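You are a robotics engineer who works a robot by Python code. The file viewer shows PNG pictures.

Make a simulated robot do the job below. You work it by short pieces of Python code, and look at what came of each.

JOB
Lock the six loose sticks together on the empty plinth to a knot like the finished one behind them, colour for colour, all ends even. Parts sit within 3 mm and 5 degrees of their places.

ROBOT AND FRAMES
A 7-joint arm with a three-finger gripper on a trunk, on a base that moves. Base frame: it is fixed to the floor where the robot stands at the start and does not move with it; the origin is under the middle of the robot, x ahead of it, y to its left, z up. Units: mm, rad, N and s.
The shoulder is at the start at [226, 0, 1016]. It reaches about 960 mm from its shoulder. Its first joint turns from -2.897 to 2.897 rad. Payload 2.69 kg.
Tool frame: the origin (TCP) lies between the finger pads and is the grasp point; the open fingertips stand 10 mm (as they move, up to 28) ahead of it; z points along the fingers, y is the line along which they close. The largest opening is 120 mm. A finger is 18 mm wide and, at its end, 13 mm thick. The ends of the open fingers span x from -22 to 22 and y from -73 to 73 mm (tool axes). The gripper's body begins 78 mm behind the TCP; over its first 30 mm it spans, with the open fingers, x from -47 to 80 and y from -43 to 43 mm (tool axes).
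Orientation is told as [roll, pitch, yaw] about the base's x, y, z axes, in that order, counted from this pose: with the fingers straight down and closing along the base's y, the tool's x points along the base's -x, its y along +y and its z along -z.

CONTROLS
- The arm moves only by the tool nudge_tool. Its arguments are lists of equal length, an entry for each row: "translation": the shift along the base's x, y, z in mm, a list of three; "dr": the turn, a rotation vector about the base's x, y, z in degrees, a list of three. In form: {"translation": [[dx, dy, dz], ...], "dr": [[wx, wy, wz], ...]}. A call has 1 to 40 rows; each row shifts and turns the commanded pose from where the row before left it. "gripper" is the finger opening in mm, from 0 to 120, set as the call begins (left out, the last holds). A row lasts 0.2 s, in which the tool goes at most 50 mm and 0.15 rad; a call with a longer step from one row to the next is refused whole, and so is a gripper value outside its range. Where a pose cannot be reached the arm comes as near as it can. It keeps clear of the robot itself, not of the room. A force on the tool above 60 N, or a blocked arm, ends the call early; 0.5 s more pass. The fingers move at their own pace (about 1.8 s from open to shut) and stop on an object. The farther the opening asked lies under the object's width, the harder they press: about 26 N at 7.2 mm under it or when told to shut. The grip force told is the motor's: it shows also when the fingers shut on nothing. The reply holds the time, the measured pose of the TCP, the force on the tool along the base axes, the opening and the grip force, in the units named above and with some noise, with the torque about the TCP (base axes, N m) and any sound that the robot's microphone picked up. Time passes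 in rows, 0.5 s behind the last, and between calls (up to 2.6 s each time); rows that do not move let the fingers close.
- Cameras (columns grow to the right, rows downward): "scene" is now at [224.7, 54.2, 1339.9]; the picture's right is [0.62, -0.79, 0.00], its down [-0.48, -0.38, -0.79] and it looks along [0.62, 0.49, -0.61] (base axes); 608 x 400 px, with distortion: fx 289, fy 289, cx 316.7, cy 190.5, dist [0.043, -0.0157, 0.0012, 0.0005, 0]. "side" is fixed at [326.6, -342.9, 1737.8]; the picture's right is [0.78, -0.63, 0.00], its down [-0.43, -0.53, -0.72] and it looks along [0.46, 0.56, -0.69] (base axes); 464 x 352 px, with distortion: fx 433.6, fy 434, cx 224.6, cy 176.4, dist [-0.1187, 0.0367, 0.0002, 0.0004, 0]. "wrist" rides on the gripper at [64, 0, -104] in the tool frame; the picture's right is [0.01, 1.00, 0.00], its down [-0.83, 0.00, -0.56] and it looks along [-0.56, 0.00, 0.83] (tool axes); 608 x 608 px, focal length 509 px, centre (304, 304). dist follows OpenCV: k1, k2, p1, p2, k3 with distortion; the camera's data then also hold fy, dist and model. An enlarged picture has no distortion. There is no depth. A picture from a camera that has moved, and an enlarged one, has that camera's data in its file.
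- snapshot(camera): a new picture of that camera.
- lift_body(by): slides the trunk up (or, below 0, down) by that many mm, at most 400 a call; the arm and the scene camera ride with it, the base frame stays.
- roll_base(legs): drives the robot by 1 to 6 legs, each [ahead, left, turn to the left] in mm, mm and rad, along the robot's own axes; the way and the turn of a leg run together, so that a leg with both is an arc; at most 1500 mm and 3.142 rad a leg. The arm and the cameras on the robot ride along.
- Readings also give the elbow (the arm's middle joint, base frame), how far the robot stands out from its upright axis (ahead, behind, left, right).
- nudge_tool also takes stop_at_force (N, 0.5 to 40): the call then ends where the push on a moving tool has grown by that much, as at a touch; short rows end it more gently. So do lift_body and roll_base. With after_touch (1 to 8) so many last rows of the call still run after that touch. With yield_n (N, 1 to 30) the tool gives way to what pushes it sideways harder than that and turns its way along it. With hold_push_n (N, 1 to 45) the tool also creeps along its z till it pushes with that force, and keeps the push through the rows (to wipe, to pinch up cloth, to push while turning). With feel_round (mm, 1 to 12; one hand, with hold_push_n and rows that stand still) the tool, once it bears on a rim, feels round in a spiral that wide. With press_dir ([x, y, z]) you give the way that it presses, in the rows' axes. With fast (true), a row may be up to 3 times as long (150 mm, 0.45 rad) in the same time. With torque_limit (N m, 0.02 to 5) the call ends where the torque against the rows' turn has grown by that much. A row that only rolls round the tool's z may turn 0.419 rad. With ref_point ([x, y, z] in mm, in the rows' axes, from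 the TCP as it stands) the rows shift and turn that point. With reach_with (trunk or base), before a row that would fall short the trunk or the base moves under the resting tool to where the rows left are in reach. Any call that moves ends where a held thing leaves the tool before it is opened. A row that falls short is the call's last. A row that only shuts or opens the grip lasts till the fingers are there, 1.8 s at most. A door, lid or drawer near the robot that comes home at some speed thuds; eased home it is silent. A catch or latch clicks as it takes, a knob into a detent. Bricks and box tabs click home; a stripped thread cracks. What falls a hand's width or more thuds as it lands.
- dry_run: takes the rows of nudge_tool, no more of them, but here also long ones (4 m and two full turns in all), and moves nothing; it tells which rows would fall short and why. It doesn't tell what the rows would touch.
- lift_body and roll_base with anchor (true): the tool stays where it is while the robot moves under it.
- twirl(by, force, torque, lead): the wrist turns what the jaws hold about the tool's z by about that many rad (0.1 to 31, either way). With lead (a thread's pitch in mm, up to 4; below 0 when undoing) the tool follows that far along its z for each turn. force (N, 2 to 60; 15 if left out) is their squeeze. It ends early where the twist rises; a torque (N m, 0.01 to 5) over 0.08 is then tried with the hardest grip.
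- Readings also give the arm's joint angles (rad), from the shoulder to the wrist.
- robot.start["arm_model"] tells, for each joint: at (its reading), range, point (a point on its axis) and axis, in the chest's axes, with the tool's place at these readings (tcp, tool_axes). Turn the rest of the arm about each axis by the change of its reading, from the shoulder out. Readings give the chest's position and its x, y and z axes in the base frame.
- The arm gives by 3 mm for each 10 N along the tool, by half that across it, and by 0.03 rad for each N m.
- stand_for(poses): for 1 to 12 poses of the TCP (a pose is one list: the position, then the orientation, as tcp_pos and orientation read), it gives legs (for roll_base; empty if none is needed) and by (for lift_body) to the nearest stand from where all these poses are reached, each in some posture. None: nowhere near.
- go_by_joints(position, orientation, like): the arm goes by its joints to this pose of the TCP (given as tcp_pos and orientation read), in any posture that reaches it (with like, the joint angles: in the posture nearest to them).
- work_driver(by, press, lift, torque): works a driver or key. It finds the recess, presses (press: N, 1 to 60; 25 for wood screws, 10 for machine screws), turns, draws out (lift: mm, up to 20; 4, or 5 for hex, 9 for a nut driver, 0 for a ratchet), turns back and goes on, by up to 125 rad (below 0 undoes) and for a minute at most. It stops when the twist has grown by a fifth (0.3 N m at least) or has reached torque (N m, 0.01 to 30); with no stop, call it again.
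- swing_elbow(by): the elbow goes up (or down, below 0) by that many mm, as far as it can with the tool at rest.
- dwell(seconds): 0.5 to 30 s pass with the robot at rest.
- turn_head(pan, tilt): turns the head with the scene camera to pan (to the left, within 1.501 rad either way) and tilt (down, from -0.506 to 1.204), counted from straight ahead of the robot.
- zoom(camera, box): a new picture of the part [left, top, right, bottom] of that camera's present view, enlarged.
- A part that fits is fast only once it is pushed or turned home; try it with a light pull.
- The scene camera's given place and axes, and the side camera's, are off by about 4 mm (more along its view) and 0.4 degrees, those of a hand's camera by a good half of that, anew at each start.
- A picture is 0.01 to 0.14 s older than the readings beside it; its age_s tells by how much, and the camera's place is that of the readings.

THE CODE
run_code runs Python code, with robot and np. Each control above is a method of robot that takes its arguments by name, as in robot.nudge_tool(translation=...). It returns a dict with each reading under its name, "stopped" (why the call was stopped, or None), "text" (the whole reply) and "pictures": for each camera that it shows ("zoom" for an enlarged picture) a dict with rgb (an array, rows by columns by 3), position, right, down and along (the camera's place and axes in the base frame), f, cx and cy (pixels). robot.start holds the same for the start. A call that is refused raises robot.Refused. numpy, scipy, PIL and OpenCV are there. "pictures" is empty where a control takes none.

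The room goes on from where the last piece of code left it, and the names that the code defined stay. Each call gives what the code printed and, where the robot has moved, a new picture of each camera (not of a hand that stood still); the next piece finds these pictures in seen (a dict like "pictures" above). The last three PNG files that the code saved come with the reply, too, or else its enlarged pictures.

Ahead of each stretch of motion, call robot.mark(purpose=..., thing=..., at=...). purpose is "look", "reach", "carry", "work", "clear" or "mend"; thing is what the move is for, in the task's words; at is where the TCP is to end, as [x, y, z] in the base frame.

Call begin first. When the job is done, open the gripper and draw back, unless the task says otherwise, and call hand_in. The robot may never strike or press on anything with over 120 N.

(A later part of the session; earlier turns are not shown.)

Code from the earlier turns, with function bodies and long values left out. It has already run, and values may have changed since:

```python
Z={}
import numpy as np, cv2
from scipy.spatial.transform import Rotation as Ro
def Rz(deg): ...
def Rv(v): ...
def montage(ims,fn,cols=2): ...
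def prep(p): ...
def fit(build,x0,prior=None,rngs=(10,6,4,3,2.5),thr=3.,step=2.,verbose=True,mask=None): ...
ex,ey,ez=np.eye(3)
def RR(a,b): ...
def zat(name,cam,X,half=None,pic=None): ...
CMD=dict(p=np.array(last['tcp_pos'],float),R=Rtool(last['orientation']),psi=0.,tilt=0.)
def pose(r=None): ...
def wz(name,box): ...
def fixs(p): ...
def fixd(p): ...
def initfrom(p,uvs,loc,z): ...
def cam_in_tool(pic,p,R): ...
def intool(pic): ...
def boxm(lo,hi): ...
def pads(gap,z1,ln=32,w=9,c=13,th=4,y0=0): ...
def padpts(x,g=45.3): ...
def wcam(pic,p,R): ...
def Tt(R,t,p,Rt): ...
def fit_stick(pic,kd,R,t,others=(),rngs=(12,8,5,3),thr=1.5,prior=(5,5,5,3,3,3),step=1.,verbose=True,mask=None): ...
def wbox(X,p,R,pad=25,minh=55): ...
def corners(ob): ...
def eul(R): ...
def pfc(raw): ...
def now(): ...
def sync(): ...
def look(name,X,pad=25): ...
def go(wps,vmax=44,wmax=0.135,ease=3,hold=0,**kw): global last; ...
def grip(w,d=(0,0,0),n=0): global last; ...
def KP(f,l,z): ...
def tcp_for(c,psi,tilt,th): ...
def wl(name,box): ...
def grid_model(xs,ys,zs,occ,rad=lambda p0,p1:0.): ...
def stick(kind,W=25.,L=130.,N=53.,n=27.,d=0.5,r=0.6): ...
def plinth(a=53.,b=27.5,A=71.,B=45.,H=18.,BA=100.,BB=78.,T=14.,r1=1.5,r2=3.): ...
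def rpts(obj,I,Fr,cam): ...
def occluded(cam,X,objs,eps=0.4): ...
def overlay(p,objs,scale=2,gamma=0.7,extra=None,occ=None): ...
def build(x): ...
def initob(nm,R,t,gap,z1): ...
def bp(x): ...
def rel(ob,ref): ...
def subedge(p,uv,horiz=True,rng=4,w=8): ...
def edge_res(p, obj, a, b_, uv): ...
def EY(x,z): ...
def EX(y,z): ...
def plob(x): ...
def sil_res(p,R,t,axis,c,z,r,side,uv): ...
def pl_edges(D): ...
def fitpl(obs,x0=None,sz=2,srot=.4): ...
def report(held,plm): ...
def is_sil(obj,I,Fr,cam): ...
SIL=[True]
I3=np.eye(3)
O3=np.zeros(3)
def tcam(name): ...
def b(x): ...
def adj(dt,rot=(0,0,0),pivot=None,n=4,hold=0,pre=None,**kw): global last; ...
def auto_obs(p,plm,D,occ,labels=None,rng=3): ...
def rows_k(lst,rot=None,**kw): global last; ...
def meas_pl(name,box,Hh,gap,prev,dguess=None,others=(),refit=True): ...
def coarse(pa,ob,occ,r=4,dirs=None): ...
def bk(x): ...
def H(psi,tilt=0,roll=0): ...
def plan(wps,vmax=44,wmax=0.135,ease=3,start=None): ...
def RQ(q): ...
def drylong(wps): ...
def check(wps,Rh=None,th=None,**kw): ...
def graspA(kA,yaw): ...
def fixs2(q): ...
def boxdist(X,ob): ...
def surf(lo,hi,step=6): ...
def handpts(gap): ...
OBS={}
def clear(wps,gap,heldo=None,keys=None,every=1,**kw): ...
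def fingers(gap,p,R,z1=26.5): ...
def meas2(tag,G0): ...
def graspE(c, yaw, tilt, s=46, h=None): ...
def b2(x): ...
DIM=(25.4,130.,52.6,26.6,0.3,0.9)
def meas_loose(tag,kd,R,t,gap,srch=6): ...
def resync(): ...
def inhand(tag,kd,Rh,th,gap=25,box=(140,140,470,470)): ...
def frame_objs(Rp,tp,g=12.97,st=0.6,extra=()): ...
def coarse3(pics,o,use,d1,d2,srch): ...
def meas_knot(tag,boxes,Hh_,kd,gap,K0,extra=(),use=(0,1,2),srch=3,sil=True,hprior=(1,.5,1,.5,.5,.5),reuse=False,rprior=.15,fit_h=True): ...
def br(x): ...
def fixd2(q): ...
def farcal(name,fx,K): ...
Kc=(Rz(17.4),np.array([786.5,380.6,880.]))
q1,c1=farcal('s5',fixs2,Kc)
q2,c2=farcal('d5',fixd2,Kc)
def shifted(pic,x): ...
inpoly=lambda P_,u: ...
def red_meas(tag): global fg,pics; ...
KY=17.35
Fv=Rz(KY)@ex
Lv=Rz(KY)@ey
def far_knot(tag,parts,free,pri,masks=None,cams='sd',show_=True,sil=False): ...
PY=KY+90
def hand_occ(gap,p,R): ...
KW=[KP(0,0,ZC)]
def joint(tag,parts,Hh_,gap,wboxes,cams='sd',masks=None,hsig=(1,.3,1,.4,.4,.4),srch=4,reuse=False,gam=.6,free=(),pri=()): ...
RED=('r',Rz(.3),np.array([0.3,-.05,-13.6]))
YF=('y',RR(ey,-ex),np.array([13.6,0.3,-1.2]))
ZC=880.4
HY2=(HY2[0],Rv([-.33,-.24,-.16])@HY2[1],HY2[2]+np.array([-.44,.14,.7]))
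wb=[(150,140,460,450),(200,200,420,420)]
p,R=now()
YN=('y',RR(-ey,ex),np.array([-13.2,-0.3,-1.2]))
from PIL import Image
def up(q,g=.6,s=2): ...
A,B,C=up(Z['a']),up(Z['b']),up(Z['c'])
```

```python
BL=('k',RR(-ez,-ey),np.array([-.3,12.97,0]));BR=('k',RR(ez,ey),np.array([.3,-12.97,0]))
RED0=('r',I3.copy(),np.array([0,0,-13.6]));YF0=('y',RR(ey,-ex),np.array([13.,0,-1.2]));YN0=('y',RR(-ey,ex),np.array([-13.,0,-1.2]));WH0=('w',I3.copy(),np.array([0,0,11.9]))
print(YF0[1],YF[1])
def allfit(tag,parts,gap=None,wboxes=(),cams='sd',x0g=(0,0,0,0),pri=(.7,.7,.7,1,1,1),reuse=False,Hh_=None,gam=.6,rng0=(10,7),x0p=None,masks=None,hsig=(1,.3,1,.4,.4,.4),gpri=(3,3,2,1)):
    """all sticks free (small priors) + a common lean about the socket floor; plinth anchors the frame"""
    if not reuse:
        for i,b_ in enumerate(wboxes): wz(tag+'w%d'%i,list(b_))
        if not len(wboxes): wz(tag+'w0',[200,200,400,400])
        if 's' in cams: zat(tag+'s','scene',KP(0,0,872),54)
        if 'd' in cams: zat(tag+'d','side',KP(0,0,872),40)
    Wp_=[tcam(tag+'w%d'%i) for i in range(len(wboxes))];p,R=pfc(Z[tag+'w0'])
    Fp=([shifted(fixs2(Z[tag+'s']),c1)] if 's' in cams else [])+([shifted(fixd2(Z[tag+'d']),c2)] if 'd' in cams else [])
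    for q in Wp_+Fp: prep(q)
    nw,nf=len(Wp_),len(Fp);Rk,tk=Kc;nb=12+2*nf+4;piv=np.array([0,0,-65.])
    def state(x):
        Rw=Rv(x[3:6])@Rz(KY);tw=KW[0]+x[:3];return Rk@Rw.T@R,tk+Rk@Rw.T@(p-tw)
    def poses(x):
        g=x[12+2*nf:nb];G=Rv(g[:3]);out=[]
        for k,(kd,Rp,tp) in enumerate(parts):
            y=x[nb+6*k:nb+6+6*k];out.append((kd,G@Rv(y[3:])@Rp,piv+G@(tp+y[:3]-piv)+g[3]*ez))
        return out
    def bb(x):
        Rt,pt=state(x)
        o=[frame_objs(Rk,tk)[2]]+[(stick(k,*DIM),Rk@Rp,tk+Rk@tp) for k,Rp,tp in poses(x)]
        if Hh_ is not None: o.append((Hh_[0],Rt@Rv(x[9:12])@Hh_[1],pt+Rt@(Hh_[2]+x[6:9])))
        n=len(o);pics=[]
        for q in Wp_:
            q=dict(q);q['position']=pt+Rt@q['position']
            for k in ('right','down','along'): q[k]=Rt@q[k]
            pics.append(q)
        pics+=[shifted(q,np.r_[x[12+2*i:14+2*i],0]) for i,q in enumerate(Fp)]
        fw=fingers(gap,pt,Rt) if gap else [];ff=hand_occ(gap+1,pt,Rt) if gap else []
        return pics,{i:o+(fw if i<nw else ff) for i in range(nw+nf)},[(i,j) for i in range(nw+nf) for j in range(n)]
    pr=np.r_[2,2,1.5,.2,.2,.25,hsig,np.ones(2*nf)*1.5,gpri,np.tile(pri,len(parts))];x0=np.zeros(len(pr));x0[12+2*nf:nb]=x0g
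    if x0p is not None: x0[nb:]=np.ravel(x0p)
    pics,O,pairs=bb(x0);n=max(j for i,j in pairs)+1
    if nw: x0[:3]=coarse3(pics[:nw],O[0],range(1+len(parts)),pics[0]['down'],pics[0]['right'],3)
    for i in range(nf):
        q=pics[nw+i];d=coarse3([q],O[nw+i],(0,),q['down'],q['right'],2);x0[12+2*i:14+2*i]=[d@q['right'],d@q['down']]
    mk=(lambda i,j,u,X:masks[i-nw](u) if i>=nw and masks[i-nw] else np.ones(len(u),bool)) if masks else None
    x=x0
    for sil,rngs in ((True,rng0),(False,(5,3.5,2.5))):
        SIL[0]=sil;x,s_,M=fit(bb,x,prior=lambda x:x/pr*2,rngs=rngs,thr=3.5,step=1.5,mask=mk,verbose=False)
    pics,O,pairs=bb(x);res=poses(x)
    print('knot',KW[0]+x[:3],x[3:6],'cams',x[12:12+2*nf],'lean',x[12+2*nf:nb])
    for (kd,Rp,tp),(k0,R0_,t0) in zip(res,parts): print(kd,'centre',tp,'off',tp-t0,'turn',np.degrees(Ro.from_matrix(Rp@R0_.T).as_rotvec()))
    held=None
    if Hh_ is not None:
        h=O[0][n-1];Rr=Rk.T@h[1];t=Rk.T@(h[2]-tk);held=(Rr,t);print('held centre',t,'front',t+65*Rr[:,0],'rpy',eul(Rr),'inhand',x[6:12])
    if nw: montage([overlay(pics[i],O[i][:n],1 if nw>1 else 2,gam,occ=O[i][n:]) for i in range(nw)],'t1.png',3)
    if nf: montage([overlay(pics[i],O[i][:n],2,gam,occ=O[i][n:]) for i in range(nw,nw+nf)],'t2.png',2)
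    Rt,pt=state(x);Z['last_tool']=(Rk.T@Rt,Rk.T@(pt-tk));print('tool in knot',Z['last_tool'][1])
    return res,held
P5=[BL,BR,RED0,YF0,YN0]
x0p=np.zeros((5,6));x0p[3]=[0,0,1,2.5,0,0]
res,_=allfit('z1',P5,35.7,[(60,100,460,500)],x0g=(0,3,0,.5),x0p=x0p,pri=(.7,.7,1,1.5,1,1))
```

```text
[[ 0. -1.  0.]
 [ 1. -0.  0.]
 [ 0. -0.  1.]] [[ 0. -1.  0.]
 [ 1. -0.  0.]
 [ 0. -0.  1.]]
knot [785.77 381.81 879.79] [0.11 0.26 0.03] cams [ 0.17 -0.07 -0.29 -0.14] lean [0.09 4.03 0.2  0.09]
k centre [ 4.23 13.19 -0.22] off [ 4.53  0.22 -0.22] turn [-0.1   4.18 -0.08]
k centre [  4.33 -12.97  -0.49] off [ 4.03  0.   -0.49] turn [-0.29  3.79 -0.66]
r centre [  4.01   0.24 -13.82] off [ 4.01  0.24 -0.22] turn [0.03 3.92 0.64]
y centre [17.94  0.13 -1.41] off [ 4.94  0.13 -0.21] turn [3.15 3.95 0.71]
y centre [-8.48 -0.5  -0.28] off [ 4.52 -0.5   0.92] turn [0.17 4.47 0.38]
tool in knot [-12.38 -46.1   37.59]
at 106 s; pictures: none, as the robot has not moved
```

```python
p,R=now();robot.mark(purpose='clear',thing='second yellow stick',at=list(map(float,p-4*Fv+22*ez)))
r=rows_k([(-1,0,0.1),(-1.3,0,0.3),(-1.2,0,0.6),(-0.5,0,1.5),(0,0,3.5),(0,0,6),(0,0,6),(0,0,4)])
res,_=allfit('z2',P5,35.7,[(100,140,460,500)],x0g=(0,0,0,0),pri=(.7,.7,1,1.5,1,1))
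```

```text
t 108.3 stopped None tcp [783.5 331.6 938.4] off cmd [-0.93 -1.72 -0.19] [ 0.54 -0.08  0.28] F [0.2, -0.1, -0.1] M [-0.02, 0.01, 0.0] gap 35.7 0.0 q [0.264, 1.761, -1.333, 1.723, 1.798, -1.765, -0.363] elbow [727.2, -21.5, 1095.7] chest [277.6, 40.5, 1016.4]
["joints allow a turn about the tool's z of: [3.491, -2.618]"]
knot [785.65 382.69 880.41] [-0.03  0.21 -0.21] cams [ 0.09 -0.1  -0.26 -0.09] lean [-0.33  0.31  0.59 -0.51]
k centre [ 0.22 13.58 -0.96] off [ 0.52  0.61 -0.96] turn [ 0.32  0.01 -0.07]
k centre [  0.2  -12.58  -0.64] off [-0.1   0.39 -0.64] turn [-0.19 -0.    0.15]
r centre [  0.6    0.37 -14.15] off [ 0.6   0.37 -0.55] turn [ 0.   -0.13  0.76]
y centre [14.05  1.   -1.53] off [ 1.05  1.   -0.33] turn [-0.02  0.26  1.6 ]
y centre [-12.88  -0.21  -1.77] off [ 0.12 -0.21 -0.57] turn [0.17 0.54 0.62]
tool in knot [-16.34 -46.32  58.13]
at 108 s; pictures: scene, wrist, side
```

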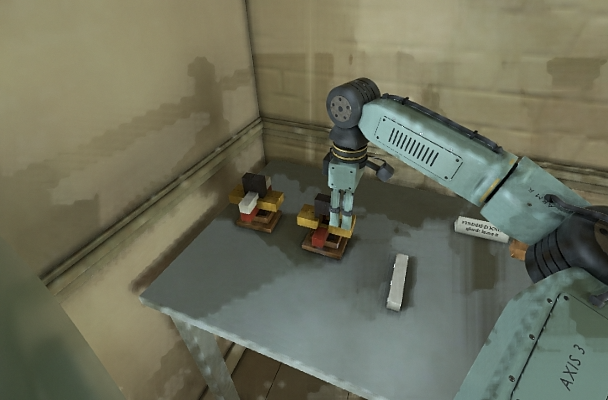

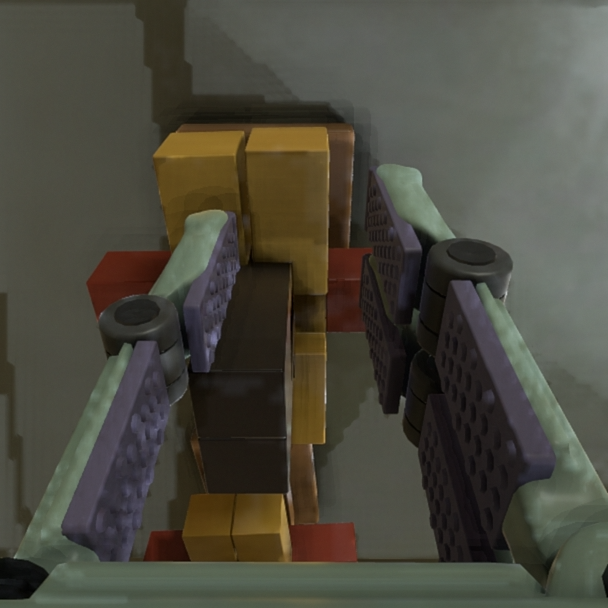

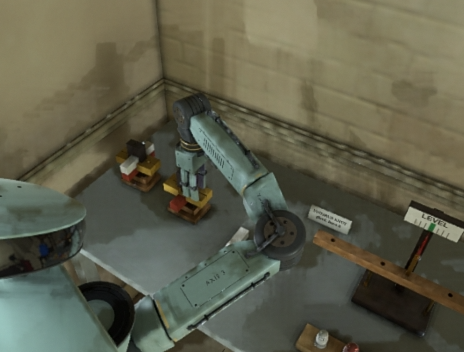

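```python
resync();CMD.update(psi=PY,tilt=0,roll=0)
OBS['knot']=frame_objs(Rz(KY),KP(0,0,ZC),extra=[RED0,YF0,YN0])
OBS.pop('yA',None)
print({k:[np.round(o[2],1) for o in v][:2] for k,v in OBS.items()})
cw=np.array([785.8,188.0,813.0]);yw=17.66
G=graspE(cw,yw,18,48);PG=G-50*H(yw,18)[:,2];print(G,PG)
p0=CMD['p']
wps=[(p0-45*Lv-6*Fv+3*ez,PY-20,3),(PG+np.array([10,45,35]),yw+22,14),(PG,yw,18)]
clear(wps,50,None,['knot','white','model','beam','table'],every=1)
```

```text
{'model': [array([736.2, 591.1, 879.5]), array([745.8, 566.9, 879.5])], 'plinth': [array([783.6, 380.8, 814.5])], 'k1': [array([779.3, 393.6, 879.5]), array([787.4, 368.7, 879.5])], 'table': [array([  0.,   0., 800.])], 'beam': [array([912.,  29., 929.])], 'red': [array([982. , 287.6, 812.7])], 'sign': [array([1068.,   90.,  798.])], 'white': [array([785. , 188. , 812.7])], 'knot': [array([782.5, 393.6, 880.4]), array([790.9, 369. , 880.4])]}
[732.26 170.95 834.55] [717.54 166.27 882.1 ]
keys ['knot', 'white', 'model', 'beam', 'table']
[786. 326. 939. 105.   0.   0.] hand [18, 131, 169, 252, 112]
[789. 314. 940. 100.   1.   0.] hand [22, 125, 179, 239, 113]
[791. 297. 941.  92.   2.   0.] hand [27, 114, 192, 222, 114]
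[791. 282. 941.  84.   4.   0.] hand [27, 103, 201, 211, 113]
[785. 270. 940.  77.   5.   0.] hand [31, 95, 208, 207, 111]
[774. 258. 937.  70.   7.   0.] hand [37, 89, 215, 211, 108]
[761. 247. 933.  62.   9.   0.] hand [46, 82, 221, 214, 103]
[747. 236. 929.  55.  11.   0.] hand [57, 76, 229, 210, 98]
[736. 225. 923.  47.  12.   0.] hand [68, 70, 238, 208, 92]
[728. 212. 917.  40.  14.   0.] hand [77, 64, 250, 204, 86]
[723. 198. 909.  33.  15.   0.] hand [86, 55, 263, 197, 77]
[720. 182. 896.  25.  17.   0.] hand [97, 43, 279, 191, 64]
[718. 172. 887.  20.  18.   0.] hand [105, 34, 288, 188, 55]
[718. 166. 882.  18.  18.   0.] hand [110, 31, 293, 187, 50]
14 every row is in reach
at 108 s; pictures: scene, wrist, side
```

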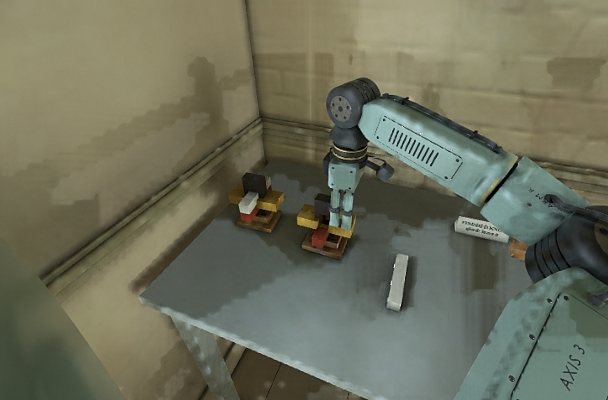

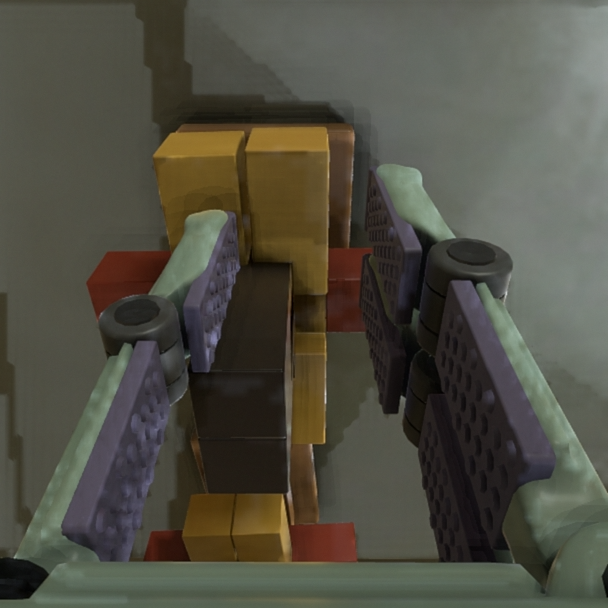

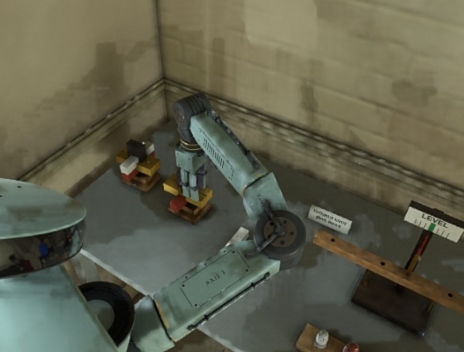

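```python
robot.mark(purpose='reach',thing='white key stick',at=list(map(float,G)))
r=go(wps,gripper=50)
ob,p,Rt=meas_loose('wk0','w',Rz(yw),cw,50)
```

```text
t 111.5 stopped None tcp [718.2 166.3 882.5] off cmd [0.66 0.03 0.4 ] [0.33 0.05 0.04] F [0.4, 0.1, 1.1] M [0.03, 0.02, -0.05] gap 49.9 0.1 q [0.923, 1.784, -1.321, 2.47, 1.599, -1.459, 1.281] elbow [611.3, -216.9, 1100.9] chest [276.4, 41.6, 1014.6]
["joints allow a turn about the tool's z of: [1.745, -4.189]"]
  off internal [0.66 0.03 0.4 ] rows 14
coarse [ 3.71 -0.15  0.  ] n 321 pose [787.41 187.2  814.89] [ 0.16  0.38 17.52] hand [717.7  166.58 883.04] tip in stick frame [-64.85   1.62  42.49]
at 111 s; pictures: scene, wrist, side, t1.png
```

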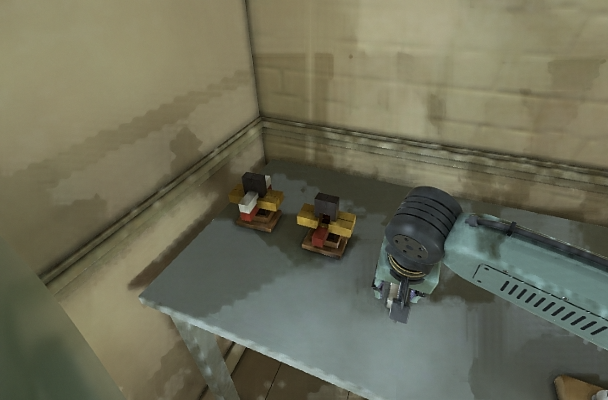

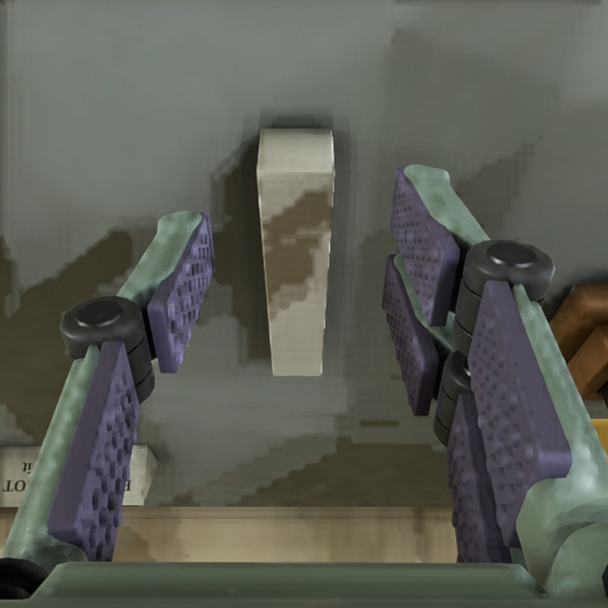

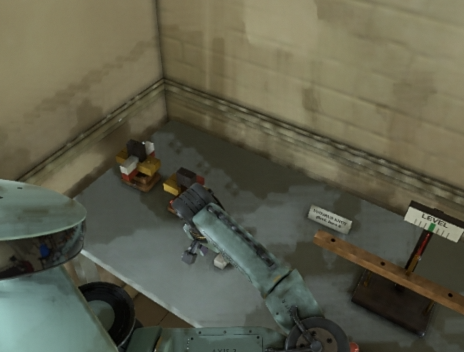

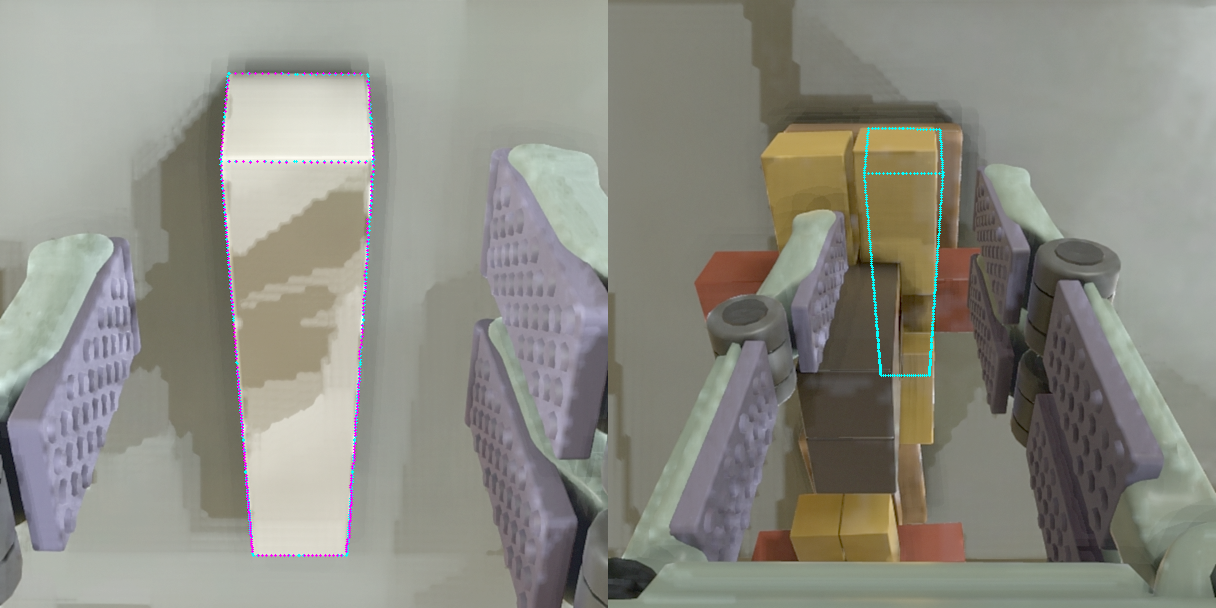

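```python
res5,_=allfit('z3',P5,None,[],cams='s',pri=(.7,.7,.5,.7,.7,1.2),rng0=(6,4))
zat('a','scene',KP(-5,0,888),30)
Image.fromarray(up(Z['a'])).save('t3.png')
Image.open('t2.png').save('t4.png')
```

```text
knot [787.2 382.5 879.6] [0. 0. 0.] cams [0.13 0.01] lean [ 0.01 -0.4   0.65  0.53]
k centre [-0.93 12.96  0.54] off [-0.63 -0.01  0.54] turn [ 0.25 -0.23 -0.5 ]
k centre [ -0.4  -12.78   0.41] off [-0.7   0.19  0.41] turn [ 0.17 -0.47  0.78]
r centre [ -0.53   0.06 -13.09] off [-0.53  0.06  0.51] turn [ 0.16 -0.13  0.84]
y centre [12.62  0.65 -0.36] off [-0.38  0.65  0.84] turn [-0.28 -0.5   1.31]
y centre [-13.76  -0.56  -0.7 ] off [-0.76 -0.56  0.5 ] turn [0.1  0.28 0.68]
tool in knot [-130.72 -185.37    3.44]
at 111 s; pictures: t3.png
```

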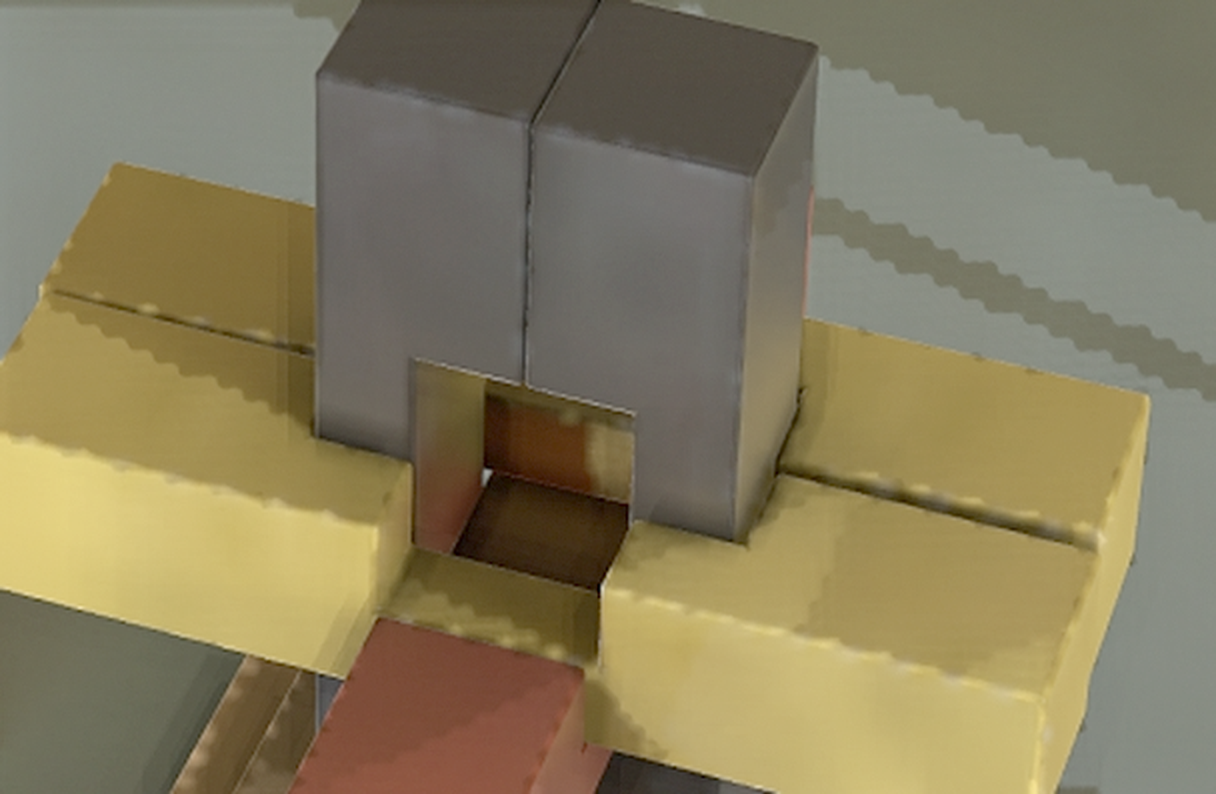

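```python
cw2=ob[2]+np.array([0.7,0.2,-0.7]);yw2=17.52
G=graspE(cw2,yw2,18,47.5,h=22*np.sin(np.radians(18))+2.8);p,Rt=now();print(G,G-p)
robot.mark(purpose='reach',thing='white key stick',at=list(map(float,G)))
r=go([(CMD['p']+(G-p),yw2,18)],vmax=22,ease=2,stop_at_force=None) if False else go([(CMD['p']+(G-p),yw2,18)],vmax=20,ease=2)
ob,p,Rt=meas_loose('wk1','w',ob[1],cw2,50,3)
```

```text
[735.01 170.63 836.34] [ 17.31   4.05 -46.7 ]
t 112.7 stopped None tcp [735.6 168.1 835.3] off cmd [ 0.76 -2.21 -0.11] [0.08 0.1  0.28] F [-0.1, 0.3, -0.3] M [-0.02, 0.01, 0.0] gap 49.9 0.0 q [0.888, 1.737, -1.485, 2.445, 1.445, -1.4, 1.283] elbow [625.4, -211.7, 1080.4] chest [276.1, 40.8, 1016.3]
["joints allow a turn about the tool's z of: [1.745, -4.189]"]
  off internal [ 0.76 -2.21 -0.11] rows 4
coarse [ 0.31 -0.16  0.  ] n 319 pose [786.79 186.56 814.86] [ 0.18  0.02 17.42] hand [735.49 169.88 836.59] tip in stick frame [-45.83  -0.39  -3.51]
at 113 s; pictures: scene, wrist, side, t1.png
```

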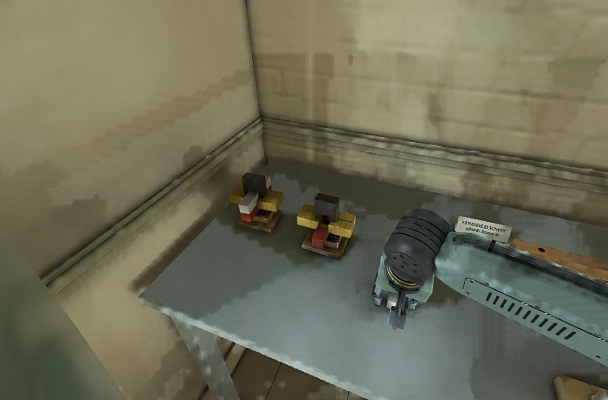

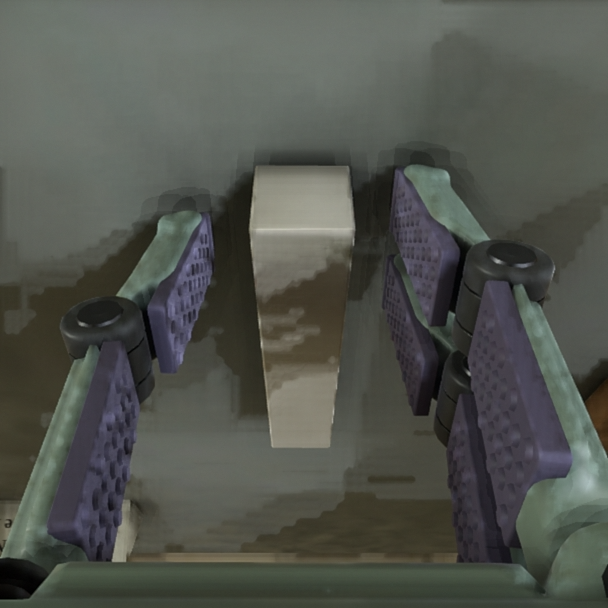

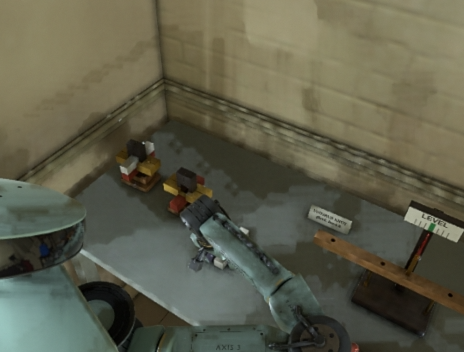

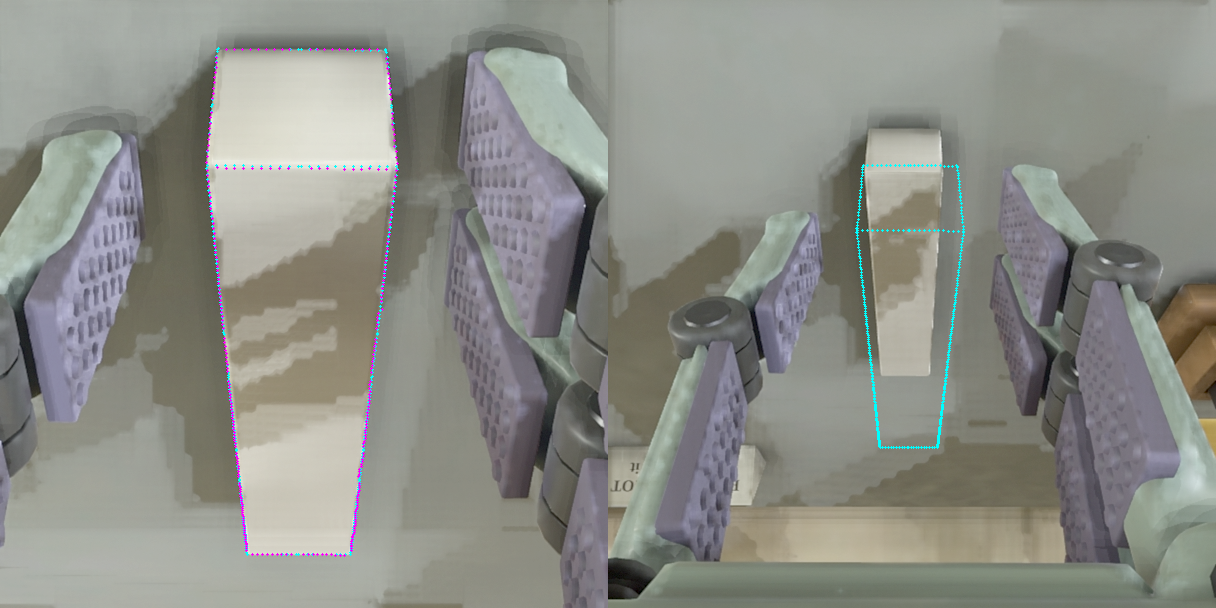

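```python
r=grip(14,-1.4*Fv+0.3*Lv+0.3*ez,3)
p,Rt=now()
HW,M=inhand('wk2','w',*Tt(ob[1],ob[2],p,Rt),gap=r['finger_gap'])
print('tip in stick frame',HW[1].T@(np.array([0,0,26.5])-HW[2]), 'stick in world',p+Rt@HW[2],eul(Rt@HW[1]))
montage([overlay(tcam('wk2'),[HW],2,.6,occ=fingers(r['finger_gap'],O3,I3))],'t1.png',1)
```

```text
t 113.5 stopped None tcp [734.6 169.2 835.8] off cmd [ 1.18 -0.98  0.09] [0.08 0.1  0.28] F [0.1, -0.3, -0.3] M [0.0, 0.0, -0.02] gap 25.5 24.6 q [0.892, 1.737, -1.484, 2.449, 1.445, -1.4, 1.285] elbow [627.5, -214.2, 1080.9] chest [276.2, 40.9, 1016.2]
['mean force: [-0.17, 0.12, 0.15]', "joints allow a turn about the tool's z of: [1.745, -4.189]"]
in hand [-45.81  -0.2   37.48] [ 179.88  -17.94 -179.92] change [-0.21 -0.21  0.5 ] [-0.17  0.18 -0.25] n 316
tip in stick frame [-46.96   0.15  -3.67] stick in world [787.19 186.47 814.45] [ 0.26  0.2  17.71]
at 114 s; pictures: scene, wrist, side, t1.png
```

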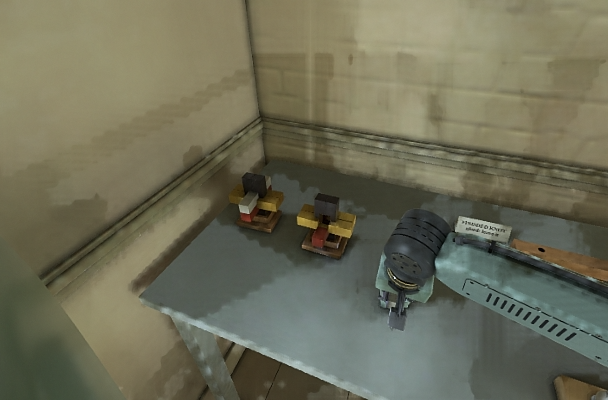

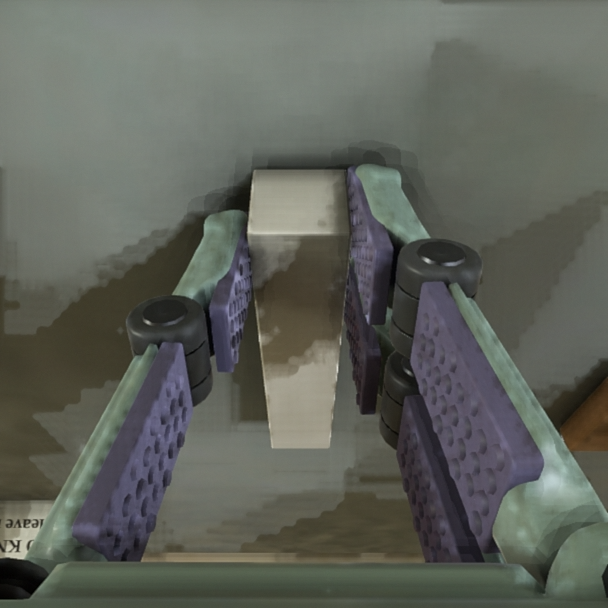

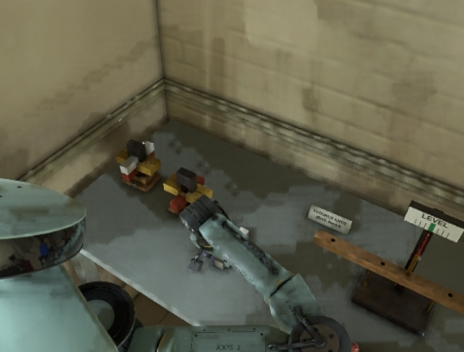

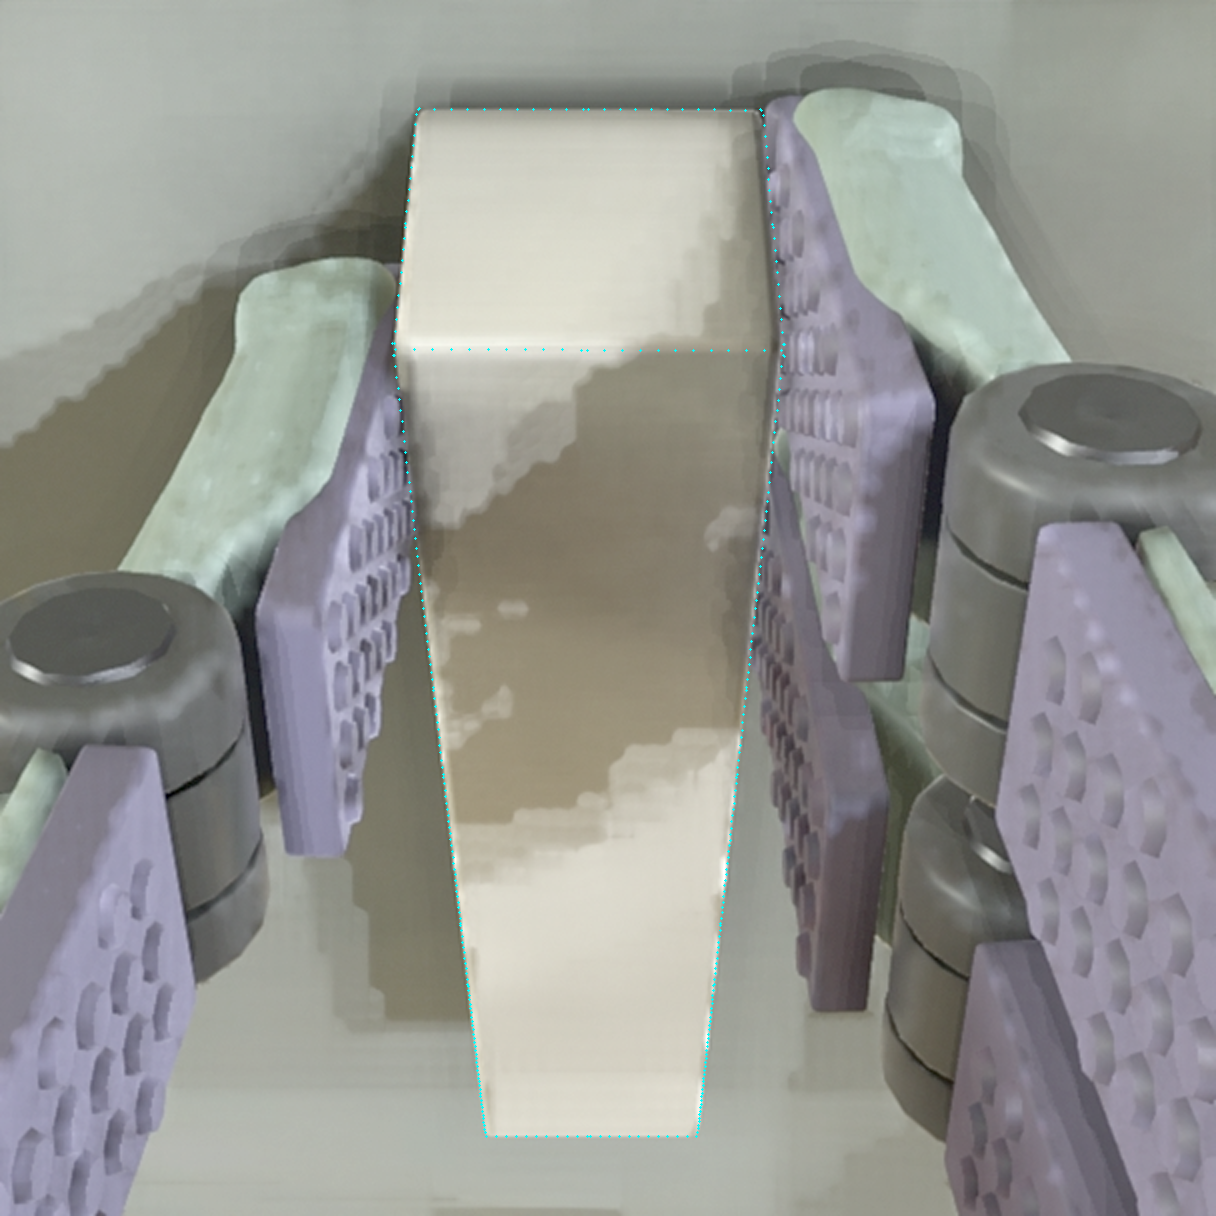

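```python
resync();CMD.update(psi=yw2,tilt=18,roll=0)
def tcp_for(f,l,z,yaw=KY+0.7,Hh=None):
    Hh=Hh or HW;Rt_=H(yaw,18);return KP(f,l,ZC+z)-Rt_@Hh[2]
print(eul(H(KY+.7,18)@HW[1]))
p0=CMD['p'];S=tcp_for(-108,0,15.5)
wps=[(p0+24*ez-6*Fv+3*Lv,yw2,18),(tcp_for(-106,-105,8),KY+.5,18),(tcp_for(-112,-35,20),KY+.7,18),(S,KY+.7,18)]
clear(wps,25.5,HW,['knot','model','beam','table'],vmax=36)
```

```text
[-0.09 -0.06 17.98]
keys ['knot', 'model', 'beam', 'table']
[732. 170. 847.  18.  18.   0.] hand [111, 296, 169, 15] held [111.4, 309.6, 186.5, 12.8]
[723. 172. 867.  18.  18.   0.] hand [112, 297, 182, 35] held [103.1, 303.4, 185.5, 33.1]
[702. 189. 888.  18.  18.   0.] hand [106, 283, 214, 55] held [80.5, 281.3, 204.6, 53.3]
[681. 211. 901.  18.  18.   0.] hand [104, 266, 248, 69] held [52.9, 254.5, 232.7, 66.9]
[662. 237. 911.  18.  18.   0.] hand [92, 245, 281, 79] held [27.4, 225.3, 264.5, 77.1]
[648. 267. 919.  18.  18.   0.] hand [80, 220, 312, 86] held [21.1, 193.8, 297.8, 84.5]
[637. 299. 922.  18.  18.   0.] hand [77, 195, 342, 89] held [10.9, 161.0, 331.3, 87.6]
[633. 321. 920.  18.  18.   0.] hand [74, 177, 360, 87] held [5.9, 138.9, 353.3, 85.3]
[631. 332. 917.  18.  18.   0.] hand [71, 169, 368, 85] held [3.7, 127.9, 363.9, 83.1]
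9 every row is in reach
at 114 s; pictures: scene, wrist, side
```

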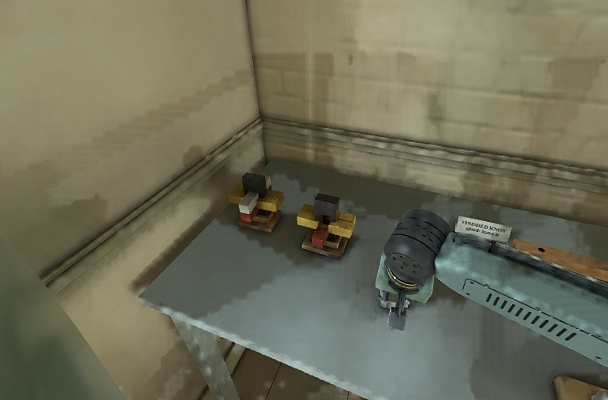

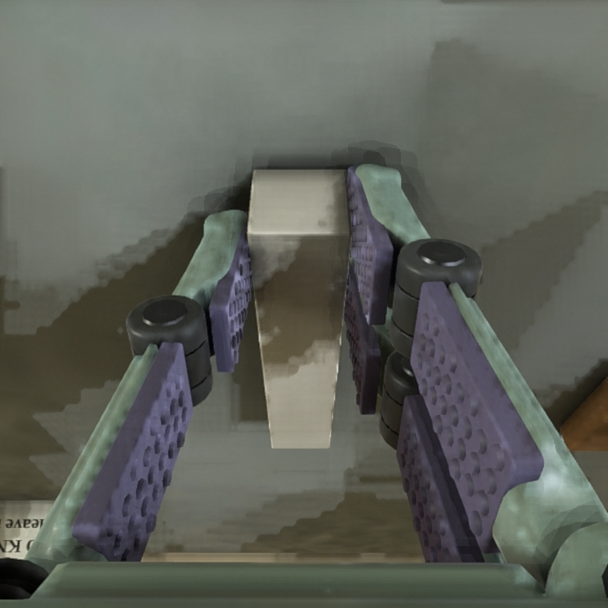

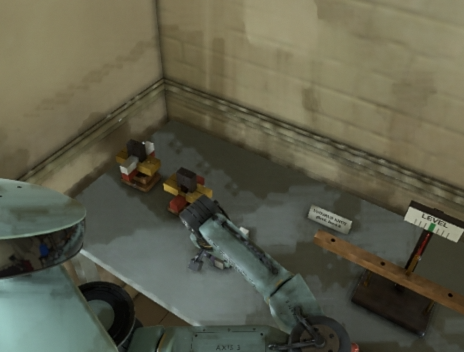

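```python
S=tcp_for(-108,0,17.5)
wps=[(p0+24*ez-6*Fv+3*Lv,yw2,18),(tcp_for(-108,-108,12),KY+.5,18),(tcp_for(-113,-35,24),KY+.7,18),(S,KY+.7,18)]
drylong([(S,KY+.7,18),(tcp_for(0,0,12.5),KY+.7,18)])
robot.mark(purpose='carry',thing='white key stick',at=list(map(float,tcp_for(0,0,12))))
r=go(wps,vmax=33)
```

```text
[1, 2] every row is in reach
t 116.0 stopped None tcp [629.2 332.3 919.8] off cmd [-1.92  0.1   0.41] [-0.24 -0.13 -0.26] F [-0.8, 0.0, -0.4] M [-0.01, 0.02, -0.02] gap 25.5 26.7 q [0.274, 1.902, -1.293, 2.325, 1.689, -1.607, 1.777] elbow [709.1, -20.0, 1142.1] chest [275.3, 40.6, 1015.0]
["joints allow a turn about the tool's z of: [1.222, -4.712]"]
  off internal [-1.92  0.1   0.41] rows 10
at 116 s; pictures: scene, wrist, side
```

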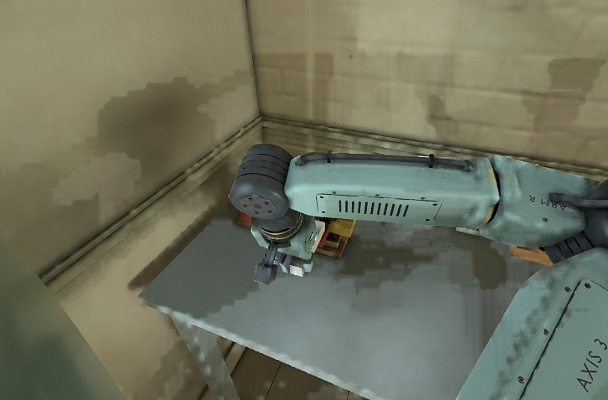

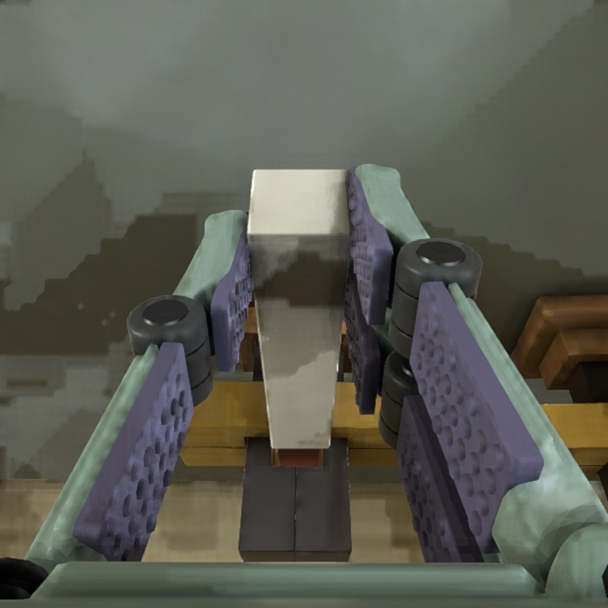

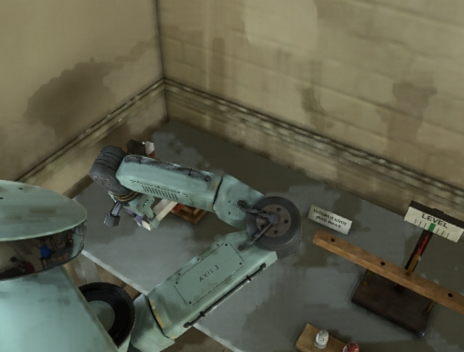

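```python
def rp(k,R0_,t,turn): return (k,Rv(turn)@R0_,np.array(t,float))
EX=[rp('r',I3,(0.1,0.1,-13.6),(0,0,.8)),rp('y',YF0[1],(13.5,0.7,-1.1),(0,0,1.4)),rp('y',YN0[1],(-13.2,-0.45,-1.2),(0,0,.65))]
K0=(Rz(KY),KP(0,0,ZC))
K,out,hd=meas_knot('wk3',[(170,320,430,580),(140,140,470,470),(225,390,375,540)],HW,'w',25.5,K0,extra=EX,use=(0,1,2,4,5),srch=4,sil=False)
zat('a','scene',KP(-50,0,880),45);zat('b','side',KP(-50,0,880),38)
Image.fromarray(up(Z['a'])).save('t2.png');Image.fromarray(up(Z['b'])).save('t3.png')
```

```text
in hand change [ 0.04 -0.02 -0.01] [-0.03 -0.07 -0.  ]
n [183, 222, 33, 116, 143, 43, 50, 34, 114, 136, 89, 129, 0, 65, 71] rms 0.6
coarse [ 0.66 -0.05  0.79] knot [788.26 381.99 880.89] [ 0.54 -0.19 17.64] dgap -0.0 sd [0.12 0.04 0.05 0.02 0.04 0.04 0.01]
held centre [-110.96    1.68   18.32] front [-45.96   1.82  18.23] rpy [-0.78  0.08  0.13]
at 116 s; pictures: t1.png, t2.png, t3.png
```

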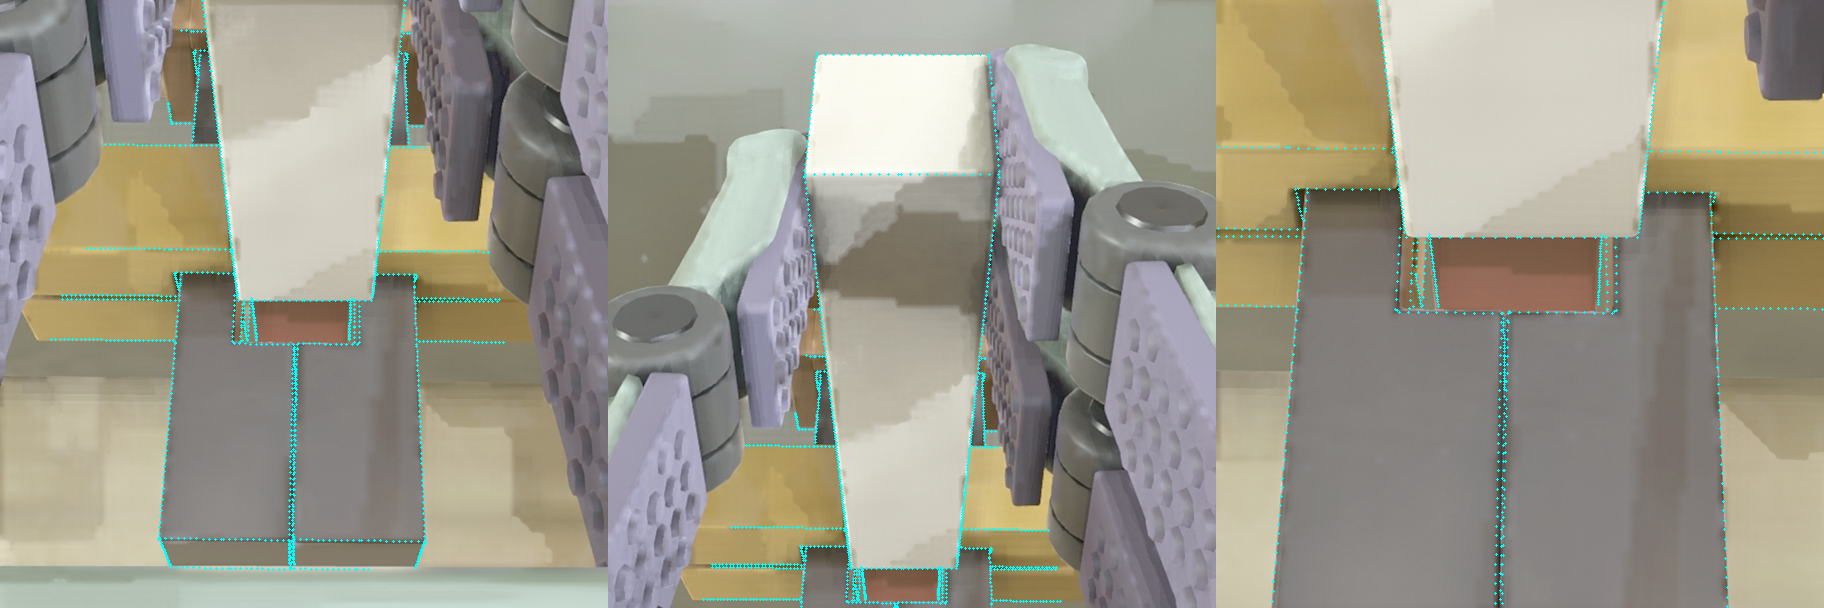

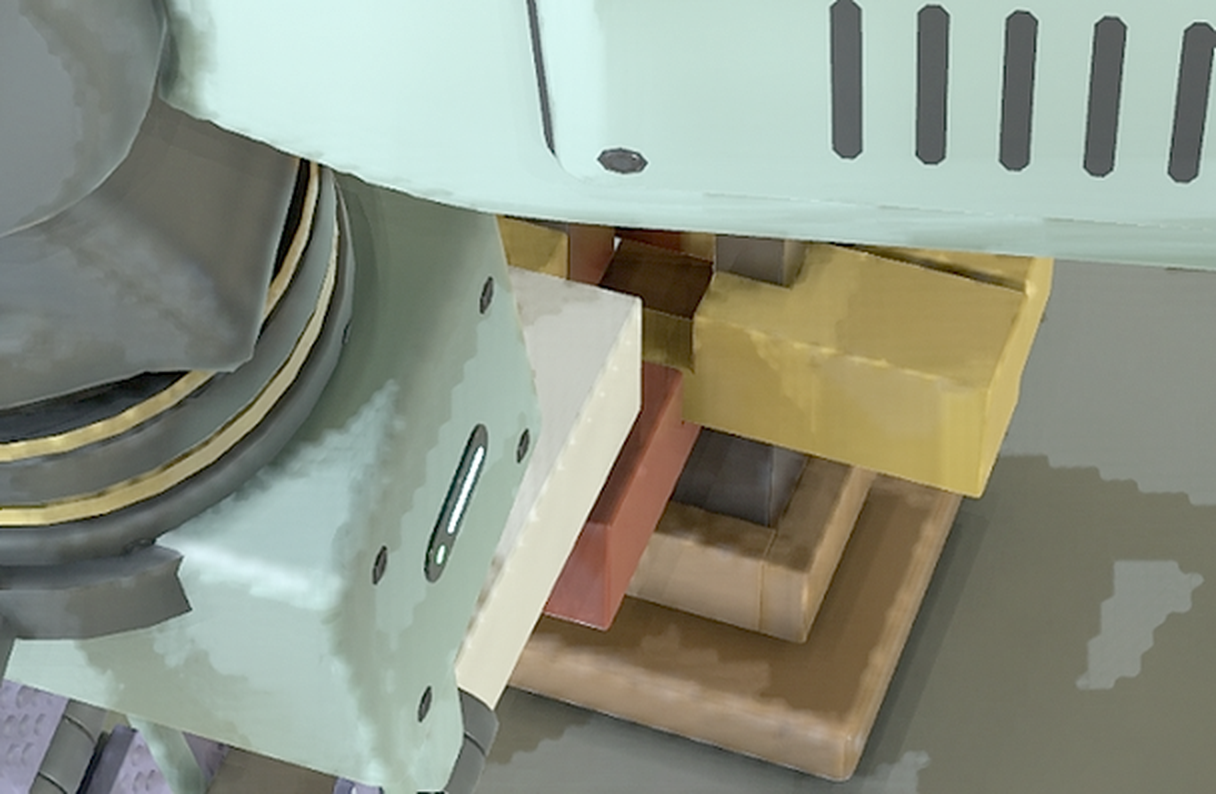

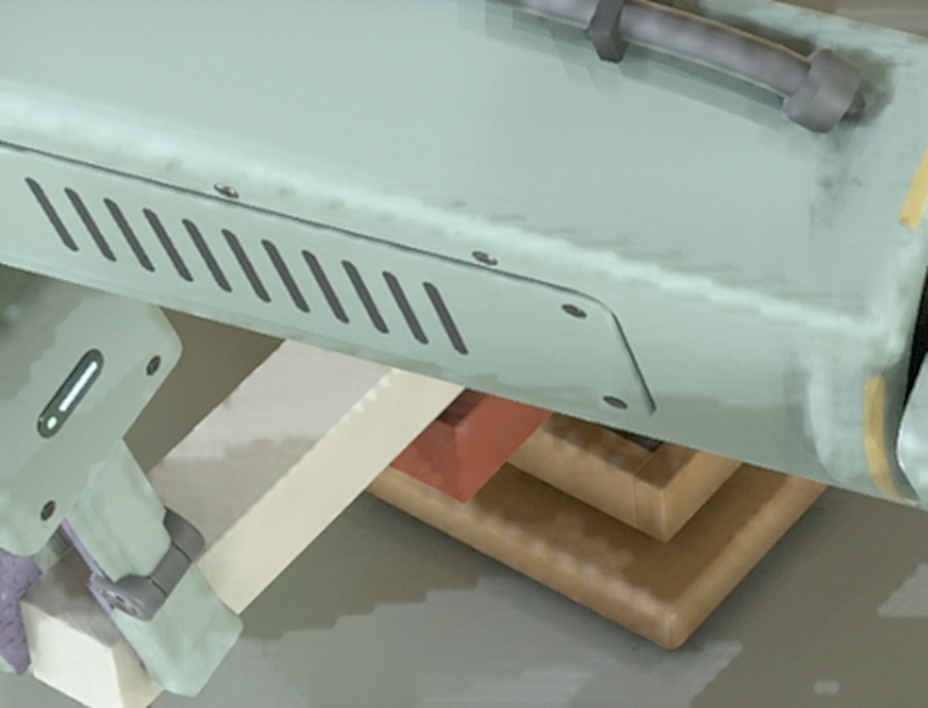

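```python
import cv2
from matplotlib.path import Path as _P
```

```text
Traceback (most recent call last):
  File "code114", line 2, in <module>
    from matplotlib.path import Path as _P
ModuleNotFoundError: No module named 'matplotlib'
at 116 s; pictures: none, as the robot has not moved
```

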